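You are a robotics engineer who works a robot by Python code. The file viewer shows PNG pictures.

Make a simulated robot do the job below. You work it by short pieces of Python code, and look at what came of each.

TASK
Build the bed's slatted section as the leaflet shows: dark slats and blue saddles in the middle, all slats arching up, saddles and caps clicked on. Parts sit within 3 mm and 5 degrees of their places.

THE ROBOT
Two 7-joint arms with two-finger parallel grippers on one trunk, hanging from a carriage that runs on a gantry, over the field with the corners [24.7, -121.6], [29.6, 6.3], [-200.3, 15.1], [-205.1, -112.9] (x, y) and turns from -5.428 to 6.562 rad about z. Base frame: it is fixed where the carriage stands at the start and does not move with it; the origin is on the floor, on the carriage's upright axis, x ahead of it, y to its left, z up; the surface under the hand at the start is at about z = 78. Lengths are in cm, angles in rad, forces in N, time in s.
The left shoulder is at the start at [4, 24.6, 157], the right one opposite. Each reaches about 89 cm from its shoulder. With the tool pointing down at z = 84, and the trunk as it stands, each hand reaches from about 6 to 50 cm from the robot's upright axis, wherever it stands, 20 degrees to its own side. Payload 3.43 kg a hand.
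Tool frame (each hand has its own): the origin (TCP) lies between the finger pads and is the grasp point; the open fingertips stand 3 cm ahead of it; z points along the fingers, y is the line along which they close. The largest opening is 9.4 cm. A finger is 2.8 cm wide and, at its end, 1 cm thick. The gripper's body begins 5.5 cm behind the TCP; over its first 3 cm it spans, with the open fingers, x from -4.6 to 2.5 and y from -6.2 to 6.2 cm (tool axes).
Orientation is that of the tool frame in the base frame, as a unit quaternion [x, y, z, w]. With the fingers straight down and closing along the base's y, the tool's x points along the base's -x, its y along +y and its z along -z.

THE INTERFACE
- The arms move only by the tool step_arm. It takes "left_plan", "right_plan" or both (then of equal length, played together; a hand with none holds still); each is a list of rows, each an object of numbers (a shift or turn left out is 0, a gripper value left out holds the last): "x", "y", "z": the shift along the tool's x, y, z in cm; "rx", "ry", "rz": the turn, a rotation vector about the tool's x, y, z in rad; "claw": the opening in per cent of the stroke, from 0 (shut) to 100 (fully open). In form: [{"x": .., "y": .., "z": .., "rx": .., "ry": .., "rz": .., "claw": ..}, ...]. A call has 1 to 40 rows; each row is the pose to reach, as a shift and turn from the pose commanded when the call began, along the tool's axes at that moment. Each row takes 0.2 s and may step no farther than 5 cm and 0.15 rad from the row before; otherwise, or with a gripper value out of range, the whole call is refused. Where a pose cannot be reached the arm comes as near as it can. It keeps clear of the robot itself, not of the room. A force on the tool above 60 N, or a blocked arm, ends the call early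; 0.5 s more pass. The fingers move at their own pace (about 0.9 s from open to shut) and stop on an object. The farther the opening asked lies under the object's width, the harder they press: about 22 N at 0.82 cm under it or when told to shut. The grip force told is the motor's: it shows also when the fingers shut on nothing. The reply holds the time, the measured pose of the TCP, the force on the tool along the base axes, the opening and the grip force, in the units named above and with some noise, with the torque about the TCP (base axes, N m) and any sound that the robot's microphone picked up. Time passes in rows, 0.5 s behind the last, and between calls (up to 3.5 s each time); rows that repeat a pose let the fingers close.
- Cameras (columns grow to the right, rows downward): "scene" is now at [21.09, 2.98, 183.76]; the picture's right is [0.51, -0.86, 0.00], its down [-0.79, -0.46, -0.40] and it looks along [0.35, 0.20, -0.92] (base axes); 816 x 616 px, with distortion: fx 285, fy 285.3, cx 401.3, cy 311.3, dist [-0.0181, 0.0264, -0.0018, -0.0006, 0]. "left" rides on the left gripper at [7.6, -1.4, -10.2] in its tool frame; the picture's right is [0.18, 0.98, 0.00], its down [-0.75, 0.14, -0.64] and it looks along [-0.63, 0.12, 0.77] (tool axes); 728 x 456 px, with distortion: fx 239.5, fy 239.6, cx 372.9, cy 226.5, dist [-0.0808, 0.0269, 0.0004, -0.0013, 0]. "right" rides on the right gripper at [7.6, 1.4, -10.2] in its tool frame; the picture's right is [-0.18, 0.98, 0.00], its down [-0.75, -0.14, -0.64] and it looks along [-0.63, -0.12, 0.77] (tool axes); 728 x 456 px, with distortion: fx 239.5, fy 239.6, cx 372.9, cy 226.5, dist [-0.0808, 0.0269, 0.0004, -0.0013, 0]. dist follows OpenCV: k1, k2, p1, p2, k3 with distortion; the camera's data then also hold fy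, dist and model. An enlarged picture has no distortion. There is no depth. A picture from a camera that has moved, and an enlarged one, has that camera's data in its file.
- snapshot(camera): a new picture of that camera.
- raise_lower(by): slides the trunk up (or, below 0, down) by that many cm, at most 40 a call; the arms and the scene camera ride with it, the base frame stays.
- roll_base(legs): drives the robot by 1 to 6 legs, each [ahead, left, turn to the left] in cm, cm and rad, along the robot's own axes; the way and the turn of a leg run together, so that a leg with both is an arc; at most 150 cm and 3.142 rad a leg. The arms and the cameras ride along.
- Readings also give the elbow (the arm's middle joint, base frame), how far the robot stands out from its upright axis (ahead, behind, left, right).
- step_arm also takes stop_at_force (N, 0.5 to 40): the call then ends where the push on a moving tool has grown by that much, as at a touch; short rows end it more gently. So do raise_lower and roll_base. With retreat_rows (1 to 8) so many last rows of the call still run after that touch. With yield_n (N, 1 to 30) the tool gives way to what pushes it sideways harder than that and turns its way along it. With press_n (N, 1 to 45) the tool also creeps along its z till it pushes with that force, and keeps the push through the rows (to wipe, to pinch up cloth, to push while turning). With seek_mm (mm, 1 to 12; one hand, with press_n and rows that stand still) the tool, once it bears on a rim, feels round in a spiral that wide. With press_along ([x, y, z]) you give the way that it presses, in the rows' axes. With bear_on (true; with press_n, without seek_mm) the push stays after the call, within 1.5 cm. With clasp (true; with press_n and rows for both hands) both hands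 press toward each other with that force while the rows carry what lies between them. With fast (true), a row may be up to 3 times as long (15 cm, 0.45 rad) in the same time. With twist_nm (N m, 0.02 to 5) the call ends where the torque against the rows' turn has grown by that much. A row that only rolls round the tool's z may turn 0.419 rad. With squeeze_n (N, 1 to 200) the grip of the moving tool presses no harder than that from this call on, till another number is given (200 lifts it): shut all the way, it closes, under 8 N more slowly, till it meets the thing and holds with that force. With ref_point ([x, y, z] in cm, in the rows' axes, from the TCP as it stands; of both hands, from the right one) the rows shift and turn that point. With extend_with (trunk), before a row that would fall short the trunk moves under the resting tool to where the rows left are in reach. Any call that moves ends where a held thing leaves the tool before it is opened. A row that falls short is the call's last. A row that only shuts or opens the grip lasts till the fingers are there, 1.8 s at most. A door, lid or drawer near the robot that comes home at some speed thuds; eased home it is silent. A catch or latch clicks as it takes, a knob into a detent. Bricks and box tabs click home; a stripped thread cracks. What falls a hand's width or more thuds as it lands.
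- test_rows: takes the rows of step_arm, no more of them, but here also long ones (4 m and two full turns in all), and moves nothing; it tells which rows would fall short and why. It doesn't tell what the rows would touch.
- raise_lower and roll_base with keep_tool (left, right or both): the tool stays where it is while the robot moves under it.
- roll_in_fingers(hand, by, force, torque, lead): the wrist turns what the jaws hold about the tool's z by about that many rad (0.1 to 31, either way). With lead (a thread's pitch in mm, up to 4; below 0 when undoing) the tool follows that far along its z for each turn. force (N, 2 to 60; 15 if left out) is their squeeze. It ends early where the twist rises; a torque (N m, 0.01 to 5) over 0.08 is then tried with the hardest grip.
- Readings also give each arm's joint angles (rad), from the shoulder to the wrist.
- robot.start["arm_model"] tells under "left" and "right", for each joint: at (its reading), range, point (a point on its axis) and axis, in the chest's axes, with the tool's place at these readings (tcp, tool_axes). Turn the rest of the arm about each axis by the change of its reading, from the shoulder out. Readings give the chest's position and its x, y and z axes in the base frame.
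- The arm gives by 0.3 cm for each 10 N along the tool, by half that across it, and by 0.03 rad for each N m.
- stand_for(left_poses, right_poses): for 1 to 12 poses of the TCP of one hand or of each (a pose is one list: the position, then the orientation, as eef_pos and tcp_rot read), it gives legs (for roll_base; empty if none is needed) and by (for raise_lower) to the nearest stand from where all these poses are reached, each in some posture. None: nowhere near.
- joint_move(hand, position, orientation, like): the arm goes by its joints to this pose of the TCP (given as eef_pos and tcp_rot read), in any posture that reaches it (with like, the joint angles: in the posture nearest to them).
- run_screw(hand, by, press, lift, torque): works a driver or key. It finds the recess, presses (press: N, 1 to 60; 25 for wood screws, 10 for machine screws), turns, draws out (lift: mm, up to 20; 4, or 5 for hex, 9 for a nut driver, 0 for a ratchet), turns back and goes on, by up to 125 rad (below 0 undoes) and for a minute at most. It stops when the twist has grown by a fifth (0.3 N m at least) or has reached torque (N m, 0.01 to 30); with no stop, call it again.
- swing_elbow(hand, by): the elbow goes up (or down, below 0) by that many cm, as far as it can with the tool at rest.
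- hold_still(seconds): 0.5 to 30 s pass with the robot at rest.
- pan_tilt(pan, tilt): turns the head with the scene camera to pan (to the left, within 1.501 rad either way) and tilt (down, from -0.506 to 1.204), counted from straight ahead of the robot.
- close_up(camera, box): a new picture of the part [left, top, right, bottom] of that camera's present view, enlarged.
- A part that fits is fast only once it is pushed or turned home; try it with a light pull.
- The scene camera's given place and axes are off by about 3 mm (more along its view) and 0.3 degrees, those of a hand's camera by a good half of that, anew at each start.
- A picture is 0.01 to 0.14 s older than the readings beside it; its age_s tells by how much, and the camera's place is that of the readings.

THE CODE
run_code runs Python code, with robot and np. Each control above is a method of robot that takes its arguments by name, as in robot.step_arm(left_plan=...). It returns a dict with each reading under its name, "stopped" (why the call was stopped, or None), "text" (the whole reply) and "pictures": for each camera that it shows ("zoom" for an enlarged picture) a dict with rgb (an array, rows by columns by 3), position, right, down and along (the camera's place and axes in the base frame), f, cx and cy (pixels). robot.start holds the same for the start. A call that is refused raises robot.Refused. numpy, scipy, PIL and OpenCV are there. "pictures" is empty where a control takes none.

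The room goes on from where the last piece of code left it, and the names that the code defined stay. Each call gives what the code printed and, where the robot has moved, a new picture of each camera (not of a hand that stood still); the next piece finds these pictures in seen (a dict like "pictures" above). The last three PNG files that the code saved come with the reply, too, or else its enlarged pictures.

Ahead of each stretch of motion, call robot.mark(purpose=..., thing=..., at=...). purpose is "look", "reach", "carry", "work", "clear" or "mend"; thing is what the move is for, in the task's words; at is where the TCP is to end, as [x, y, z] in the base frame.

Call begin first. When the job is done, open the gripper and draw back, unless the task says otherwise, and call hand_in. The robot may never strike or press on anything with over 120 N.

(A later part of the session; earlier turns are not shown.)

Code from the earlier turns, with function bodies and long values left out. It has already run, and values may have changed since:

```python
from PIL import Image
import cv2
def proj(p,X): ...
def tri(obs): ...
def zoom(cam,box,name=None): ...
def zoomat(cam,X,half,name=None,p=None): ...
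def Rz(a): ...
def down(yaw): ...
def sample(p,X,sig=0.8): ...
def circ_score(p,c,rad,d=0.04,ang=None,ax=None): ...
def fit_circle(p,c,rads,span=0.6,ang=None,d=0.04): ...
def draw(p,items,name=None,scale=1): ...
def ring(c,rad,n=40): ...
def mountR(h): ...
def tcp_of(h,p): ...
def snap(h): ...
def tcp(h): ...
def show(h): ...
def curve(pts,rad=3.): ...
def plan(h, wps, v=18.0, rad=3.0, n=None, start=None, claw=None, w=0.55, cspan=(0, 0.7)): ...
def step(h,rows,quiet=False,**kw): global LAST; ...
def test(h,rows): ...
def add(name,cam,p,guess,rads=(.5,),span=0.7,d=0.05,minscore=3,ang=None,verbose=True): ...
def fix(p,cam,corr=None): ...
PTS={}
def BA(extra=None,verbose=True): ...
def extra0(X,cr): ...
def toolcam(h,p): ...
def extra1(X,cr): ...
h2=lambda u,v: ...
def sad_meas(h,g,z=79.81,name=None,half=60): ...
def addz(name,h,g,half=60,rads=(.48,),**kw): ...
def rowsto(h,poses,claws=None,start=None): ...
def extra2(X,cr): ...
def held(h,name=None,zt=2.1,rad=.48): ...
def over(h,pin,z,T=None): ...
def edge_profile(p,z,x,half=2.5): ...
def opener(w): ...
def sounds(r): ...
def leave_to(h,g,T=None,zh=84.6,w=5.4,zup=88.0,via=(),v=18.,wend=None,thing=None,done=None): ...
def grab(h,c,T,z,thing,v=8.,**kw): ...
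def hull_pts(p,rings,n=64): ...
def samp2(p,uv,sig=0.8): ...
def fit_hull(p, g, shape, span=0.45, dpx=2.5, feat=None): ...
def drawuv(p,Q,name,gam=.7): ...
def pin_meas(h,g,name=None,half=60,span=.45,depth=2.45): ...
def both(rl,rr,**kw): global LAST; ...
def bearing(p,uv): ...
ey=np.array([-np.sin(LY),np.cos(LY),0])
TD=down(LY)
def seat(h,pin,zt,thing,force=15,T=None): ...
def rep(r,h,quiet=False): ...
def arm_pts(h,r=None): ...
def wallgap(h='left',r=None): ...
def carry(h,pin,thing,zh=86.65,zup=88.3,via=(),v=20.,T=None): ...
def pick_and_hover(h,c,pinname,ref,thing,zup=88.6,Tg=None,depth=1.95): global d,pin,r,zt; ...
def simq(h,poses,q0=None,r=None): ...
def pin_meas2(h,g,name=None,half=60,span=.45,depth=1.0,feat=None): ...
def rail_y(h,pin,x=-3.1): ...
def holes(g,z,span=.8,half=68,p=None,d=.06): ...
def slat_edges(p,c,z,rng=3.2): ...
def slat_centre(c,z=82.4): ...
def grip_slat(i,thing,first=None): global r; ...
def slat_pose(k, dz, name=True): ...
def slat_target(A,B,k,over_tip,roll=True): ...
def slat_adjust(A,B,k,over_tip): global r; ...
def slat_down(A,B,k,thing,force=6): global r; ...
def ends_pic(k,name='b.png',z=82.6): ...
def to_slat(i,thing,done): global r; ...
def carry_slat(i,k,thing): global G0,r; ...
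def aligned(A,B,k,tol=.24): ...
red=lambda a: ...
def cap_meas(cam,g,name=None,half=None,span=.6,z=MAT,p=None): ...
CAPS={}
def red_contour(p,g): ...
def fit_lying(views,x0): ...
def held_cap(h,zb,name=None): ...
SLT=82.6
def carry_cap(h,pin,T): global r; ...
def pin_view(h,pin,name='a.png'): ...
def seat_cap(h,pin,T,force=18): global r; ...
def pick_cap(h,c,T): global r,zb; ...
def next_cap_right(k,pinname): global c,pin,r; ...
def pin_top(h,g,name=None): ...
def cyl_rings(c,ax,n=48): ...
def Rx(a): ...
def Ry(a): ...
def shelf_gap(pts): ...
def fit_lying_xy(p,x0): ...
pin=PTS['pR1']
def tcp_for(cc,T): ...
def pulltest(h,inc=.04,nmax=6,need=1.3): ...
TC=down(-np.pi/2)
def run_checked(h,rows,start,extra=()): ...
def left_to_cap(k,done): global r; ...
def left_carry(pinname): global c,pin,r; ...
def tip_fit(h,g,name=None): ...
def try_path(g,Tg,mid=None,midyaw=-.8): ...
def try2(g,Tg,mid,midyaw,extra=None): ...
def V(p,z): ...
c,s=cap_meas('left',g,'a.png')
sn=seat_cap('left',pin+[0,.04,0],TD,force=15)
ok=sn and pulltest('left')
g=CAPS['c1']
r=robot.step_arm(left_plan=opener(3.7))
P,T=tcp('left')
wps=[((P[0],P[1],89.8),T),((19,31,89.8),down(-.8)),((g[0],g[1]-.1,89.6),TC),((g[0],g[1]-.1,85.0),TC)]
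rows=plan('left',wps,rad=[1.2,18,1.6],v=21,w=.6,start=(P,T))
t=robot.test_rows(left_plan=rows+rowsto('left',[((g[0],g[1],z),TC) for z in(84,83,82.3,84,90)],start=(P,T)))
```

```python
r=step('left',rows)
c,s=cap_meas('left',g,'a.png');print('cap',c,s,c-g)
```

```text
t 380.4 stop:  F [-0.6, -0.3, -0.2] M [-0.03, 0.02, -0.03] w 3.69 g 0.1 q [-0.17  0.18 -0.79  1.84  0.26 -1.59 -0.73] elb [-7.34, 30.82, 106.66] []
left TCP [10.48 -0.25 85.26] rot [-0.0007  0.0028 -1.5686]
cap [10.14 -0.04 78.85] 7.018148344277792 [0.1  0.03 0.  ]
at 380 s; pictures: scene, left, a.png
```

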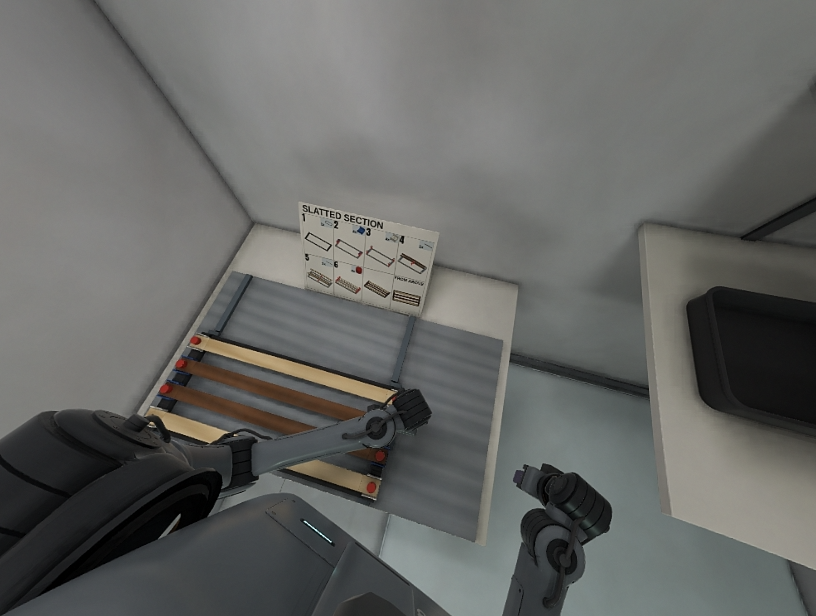

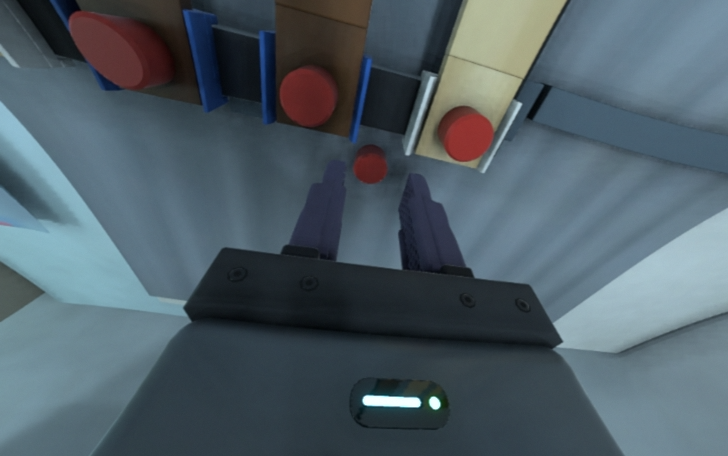

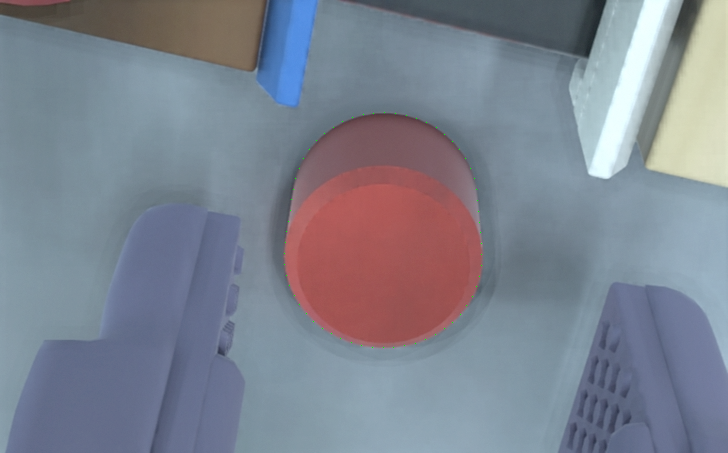

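```python
pick_cap('left',c+[0,-.05,0],TC)
pin=PTS['pL4'];P,T=tcp('left');zh=83.75+zb+2.7
robot.mark(purpose='carry',thing='cap',at=list(over('left',pin,SLT+zb,TD)))
tgt=over('left',pin,zh,TD);pre=tgt+np.array([3,-6,.3])
rows=plan('left',[((P[0],P[1],zh+.2),T),((14,33,zh+.5),down(-.8)),(pre,TD)],rad=[1.5,18],v=21,w=.6,start=(P,T))
r=run_checked('left',rows,(P,T),[(tgt,TD),(tgt-[0,0,4.5],TD)])
sim=simq('left',[((pre+tgt)/2,TD),(tgt,TD),(tgt-[0,0,4],TD)]);gaps=np.array([8-(s_[2][3:6]-PTS['pL2'])@ey for s_ in sim]).min(0);print('wall gaps ahead',gaps)
assert gaps[1]>7.3 and gaps[0]>9
r=step('left',plan('left',[(tgt,TD)],v=12));wallgap()
print(held_cap('left',zb));c,p=pin_view('left',pin,'c.png');print(tip_fit('left',pin,'a.png'))
```

```text
t 382.4 stop:  F [-0.5, -0.1, -0.5] M [-0.04, 0.03, 0.03] w 2.16 g 22.0 q [-0.19  0.17 -0.78  1.76  0.25 -1.5  -0.73] elb [-8.14, 30.47, 106.73] []
left TCP [10.01 -0.09 82.32] rot [ 0.0002 -0.0073 -1.5687]
cap in tool [ 0.07 -0.02  3.47] 4.768871733859187
t 387.3 stop:  F [0.5, -0.3, -0.1] M [-0.03, 0.04, 0.02] w 2.16 g 22.0 q [-0.23  0.02  1.41  1.7   1.13 -1.83 -2.26] elb [-10.94, 31.73, 107.18] []
left TCP [-2.84 63.19 90.27] rot [-0.0025  0.0001 -0.044 ]
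wall gaps ahead [40.99 13.03  7.96]
t 388.8 stop:  F [1.2, -0.1, -0.7] M [0.0, -0.02, 0.02] w 2.16 g 21.7 q [-0.16  0.16  1.61  1.5   1.04 -1.75 -2.38] elb [-7.59, 35.79, 107.98] []
left TCP [-5.9  68.97 89.97] rot [ 0.0042  0.0018 -0.0361]
elbow, wrist-yaw, wrist at [[-7.8, 35.8, 107.8], [-0.5, 63.3, 107.4], [-5.8, 68.8, 108.8]] axis gaps to wall [41.31 13.54  8.23]
(array([ 0.06, -0.03,  3.47]), np.float64(4.382579830872389))
pin seen off by [-0.05  0.    0.  ] 7.1
(array([-0.08,  0.12,  0.  ]), np.float64(4.0))
at 389 s; pictures: scene, left, b.png, c.png, a.png
```

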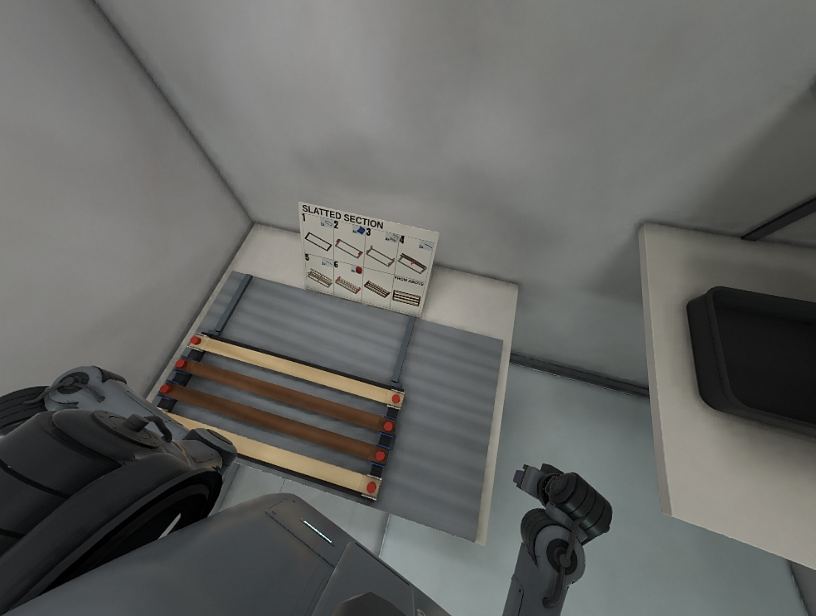

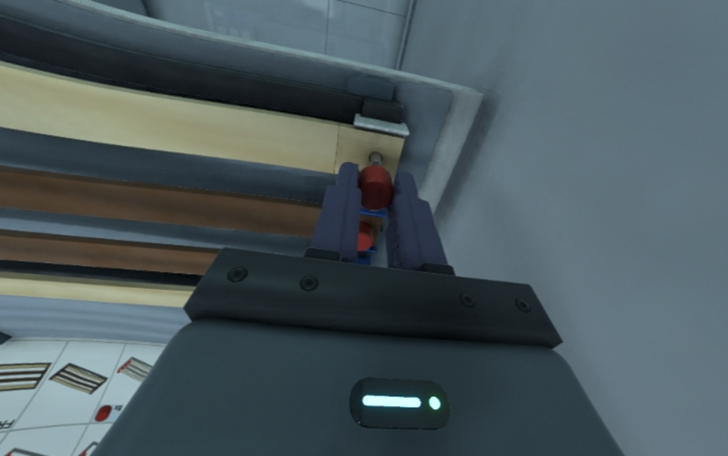

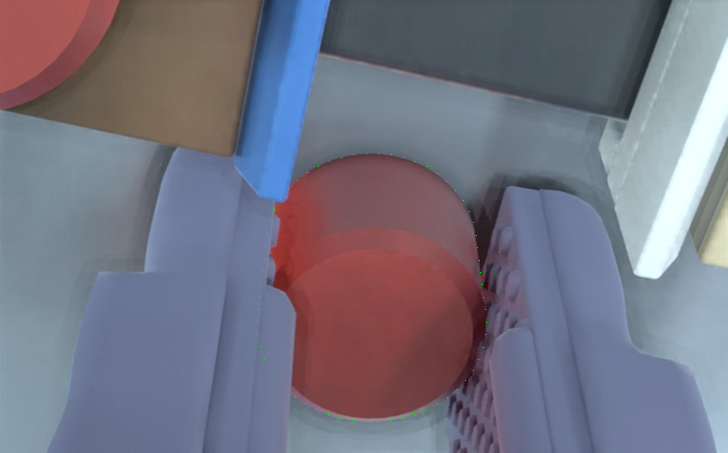

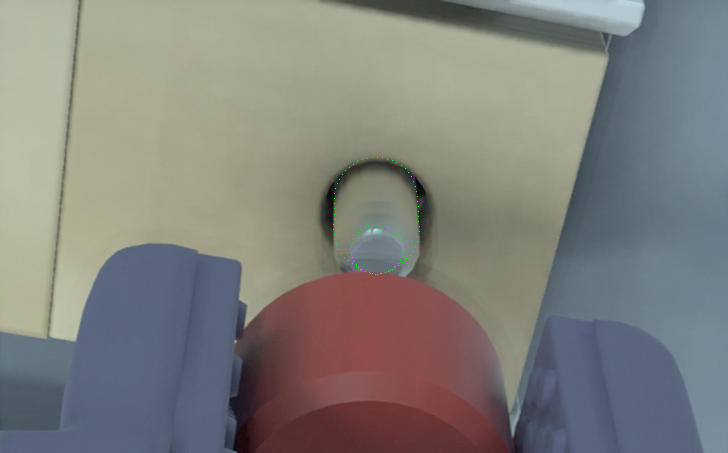

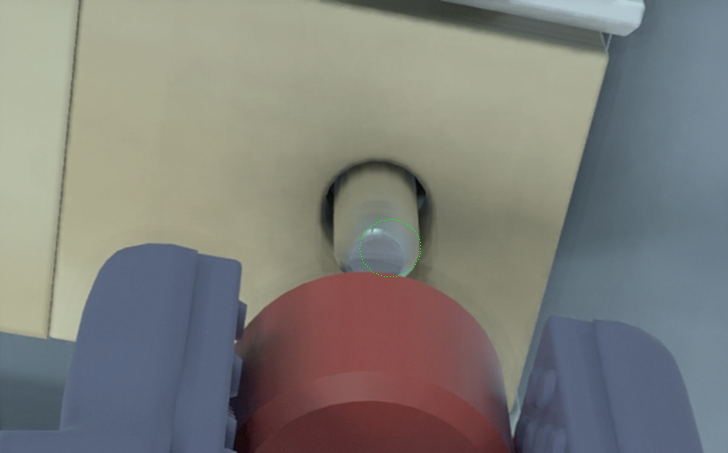

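```python
sn=seat_cap('left',pin+[-.04,.01,0],TD,force=15);print('snap',sn)
ok=sn and pulltest('left');print('ok',ok)
```

```text
t 392.3 stop: stopped in row 15 (left hand): the force on the tool changed by as much as  F [0.7, -1.1, 0.3] M [0.11, -0.06, -0.03] w 2.16 g 22.2 q [-0.04  0.2   1.72  1.38  1.   -1.59 -2.46] elb [-3.86, 35.85, 108.12] ['heard: snap']
left TCP [-6.06 69.05 86.29] rot [-0.0018 -0.0003 -0.0365]
cap bottom at 82.82
snap True
  pull 1 [0.01, -0.05, 0.25] [-6.05 69.05 86.29] []
  pull 2 [-0.59, -0.67, 0.11] [-6.06 69.05 86.28] []
  pull 3 [-1.62, 0.7, -2.25] [-6.05 69.04 86.29] []
ok True
at 394 s; pictures: scene, left
```

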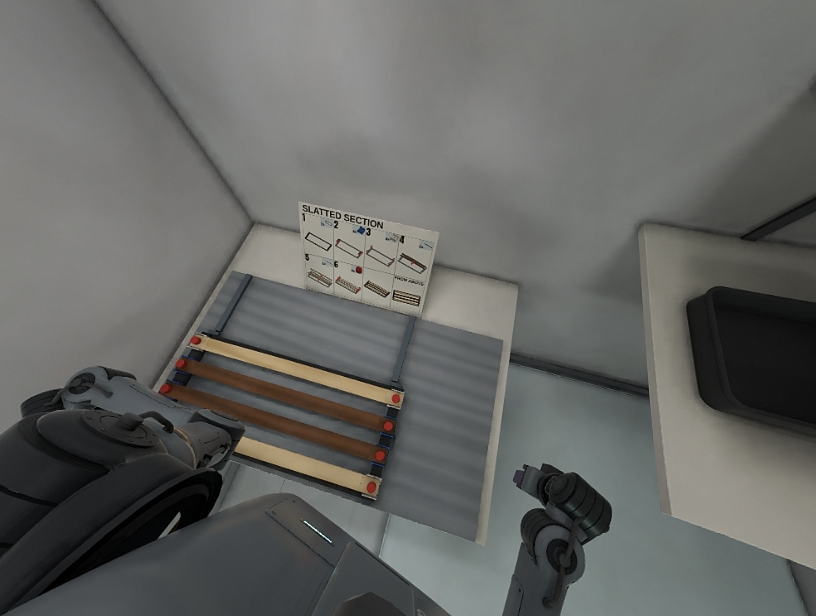

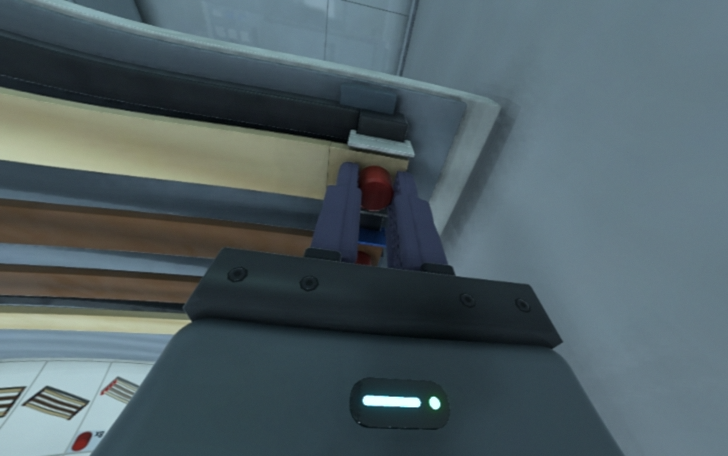

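```python
P,T=tcp('left');end=np.array([-5,52,96.])
robot.mark(purpose='clear',thing='cap',at=list(end))
r=robot.step_arm(left_plan=opener(3.7));print('opened',r['left_width'],sounds(r));P,T=tcp('left')
rows=plan('left',[((P[0],P[1],90.5),T),(end,TD)],rad=[1.5],v=18,start=(P,T),claw=(3.7,9.4),cspan=(.5,1.))
for row in rows: print((P+T@np.array([row['x'],row['y'],row['z']])).round(1),round(row['claw']))
t=robot.test_rows(left_plan=rows);print(t['text']);assert 'every row is in reach' in t['text']
n=len(rows);rr=[dict(claw=float(34+(100-34)*min(1,(i+1)/(n*.8)))) for i in range(n)]
r=robot.step_arm(left_plan=rows,right_plan=rr);LAST=r;print(r['stopped'],sounds(r),r['left_width'],r['right_width'],tcp('left')[0],tcp('right')[0]);wallgap()
```

```text
opened 3.69 []
[-6.  69.1 86.7] 39
[-6.  69.1 88.2] 39
[-5.9 68.2 90.7] 39
[-5.8 65.2 91.7] 39
[-5.6 62.3 92.7] 39
[-5.4 59.3 93.6] 51
[-5.3 56.4 94.6] 64
[-5.1 53.7 95.4] 76
[-5.  52.3 95.9] 88
[-5. 52. 96.] 100
every row is in reach
None [] 9.41 9.4 [-4.93 52.03 95.86] [  2.16 -30.54  91.91]
elbow, wrist-yaw, wrist at [[-22.6, 25.9, 111.3], [-1.8, 45.4, 111.9], [-4.8, 51.9, 115.0]] axis gaps to wall [51.76 31.5  25.1 ]
at 398 s; pictures: scene, right, left
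```

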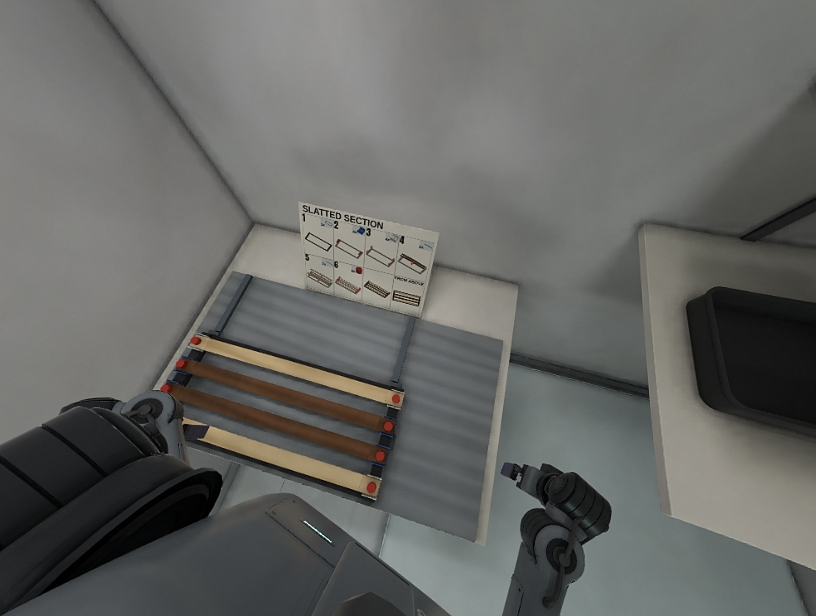

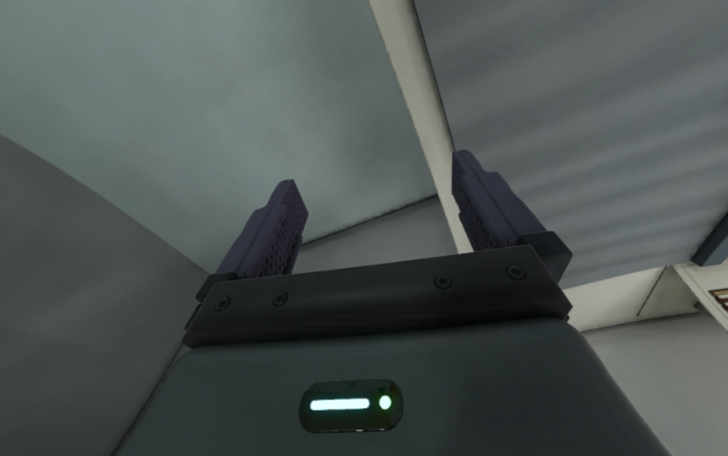

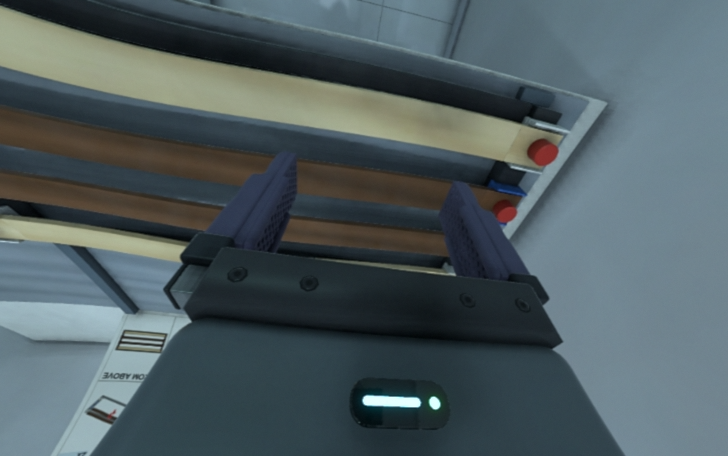

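```python
def gam(p): return (255*(p['rgb']/255.)**.75).astype('uint8')
# fit cap height along the known pin axis
for cam,names in(('left',['pL4','pL3']),('scene',['pL1','pL2','pL3','pR1','pR2','pR3','pR4'])):
    for n in names:
        g=PTS[n];p=fix(zoomat(cam,[g[0],g[1],83.3],60 if cam=='left' else 68),cam)
        c,s=cap_meas(cam,g,z=SLT,p=p);print(cam,n,(c-g)[:2].round(2),round(s,1))
p=zoomat('left',[-2.5,69,82.6],60);Image.fromarray(gam(p)).save('a.png')
p=zoom('scene',[140,290,420,501]);Image.fromarray(gam(p)).save('b.png')
p=zoom('scene',[290,195,450,316]);Image.fromarray(gam(p)).save('c.png')
```

```text
left pL4 [-0.06 -0.07] 6.4
left pL3 [-0.06 -0.03] 6.4
scene pL1 [-0.06  0.04] 6.5
scene pL2 [-0.06  0.02] 6.6
scene pL3 [-0.06  0.03] 5.1
scene pR1 [-0.04  0.  ] 7.1
scene pR2 [-0.04  0.  ] 8.0
scene pR3 [-0.08 -0.01] 7.4
scene pR4 [-0.1  -0.02] 6.2
at 398 s; pictures: a.png, b.png, c.png
```

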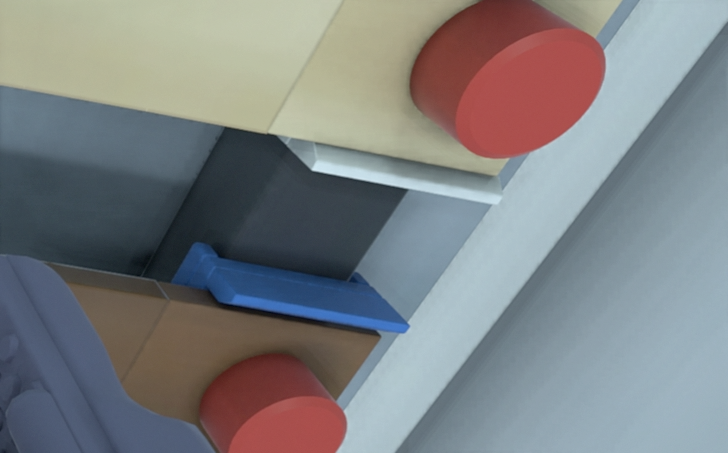

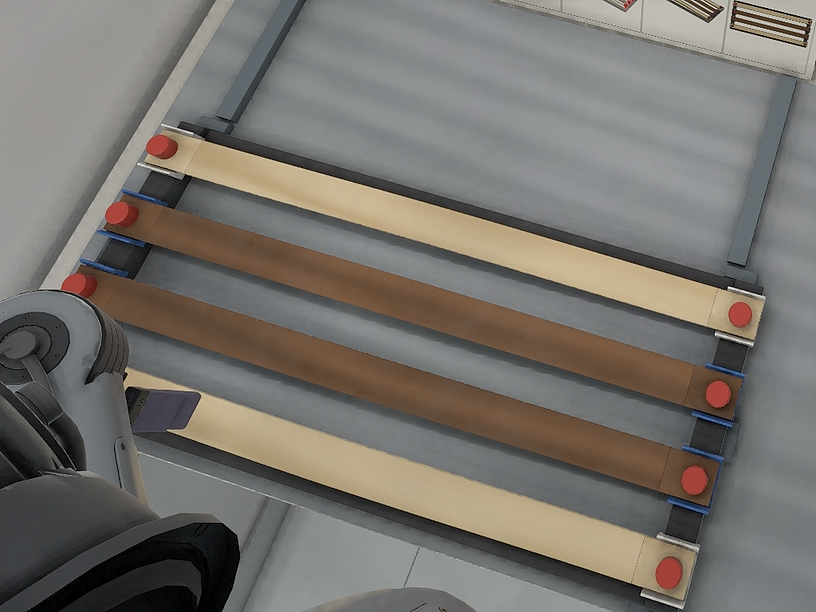

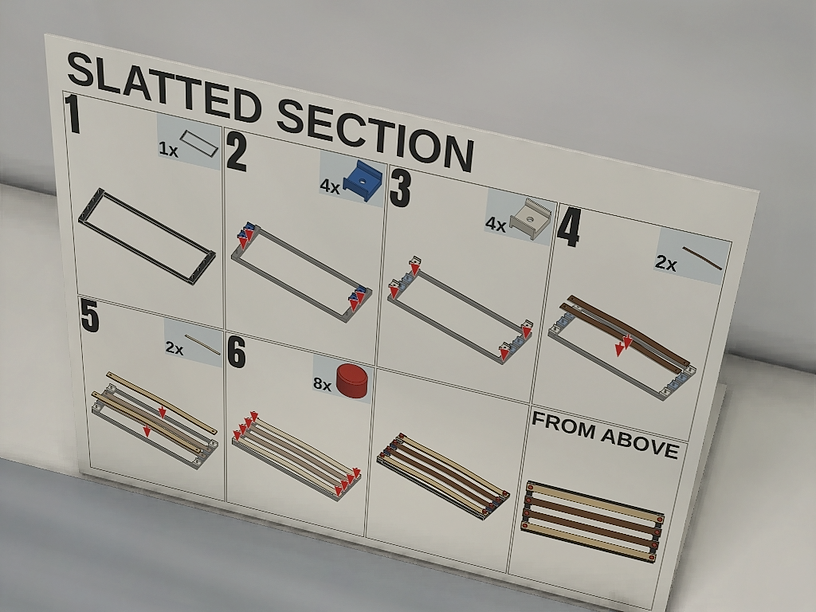

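```python
def overlay(cam,box,name):
    p=fix(zoom(cam,box),cam);im=gam(p).copy()
    for k in range(1,5):
        a=PTS['pR%d'%k].copy();b=PTS['pL%d'%k].copy();u=(b-a)/np.linalg.norm(b-a);n=np.array([u[1],-u[0],0])
        for dz,col in((0,(0,255,0)),(1.5,(255,0,255))):
            for s_ in(-1,1):
                pts=[]
                for f in np.linspace(0,1,41):
                    q=a+(b-a)*f+s_*n*2.2;q[2]=SLT+dz*max(0,1-((f-.5)/.46)**2);pts.append(q)
                uv=proj(p,np.array(pts))
                for x,y in uv:
                    if 0<=x<im.shape[1] and 0<=y<im.shape[0]: cv2.circle(im,(int(round(x)),int(round(y))),1,col,-1)
    Image.fromarray(im).save(name)
overlay('left',[0,0,400,250],'a.png')
overlay('scene',[200,330,400,481],'b.png')
```

```text
at 398 s; pictures: a.png, b.png
```

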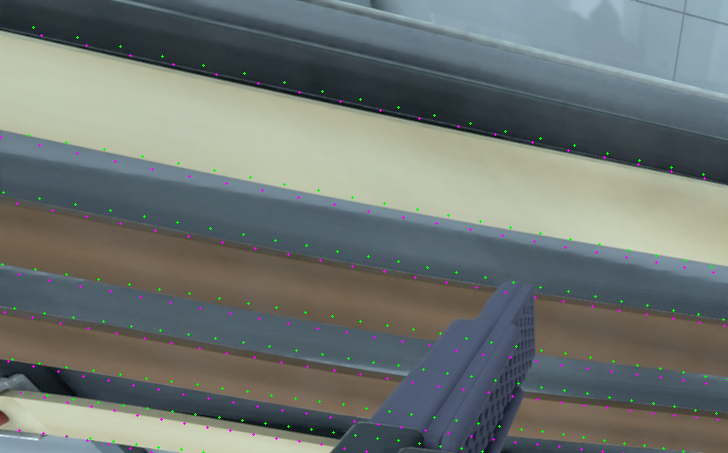

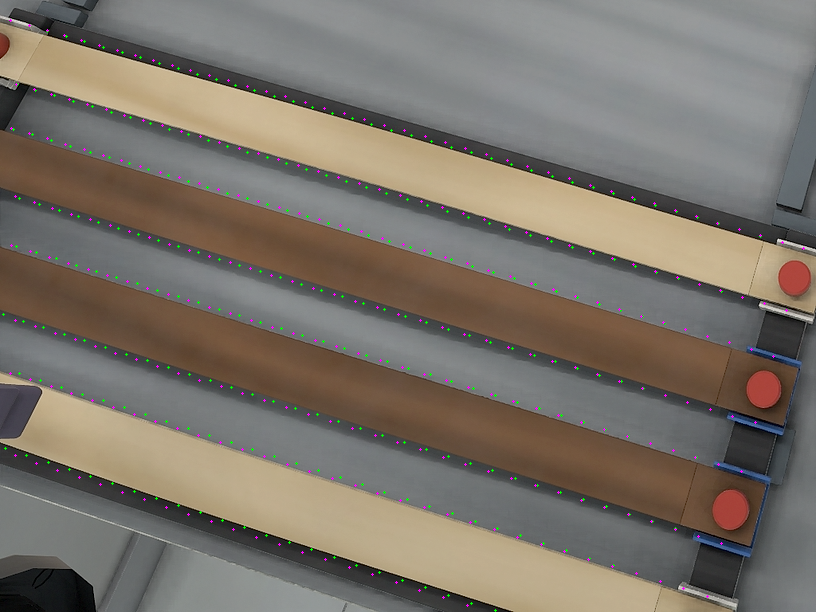

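Request:
hand_in()

```text
Handed in.
```

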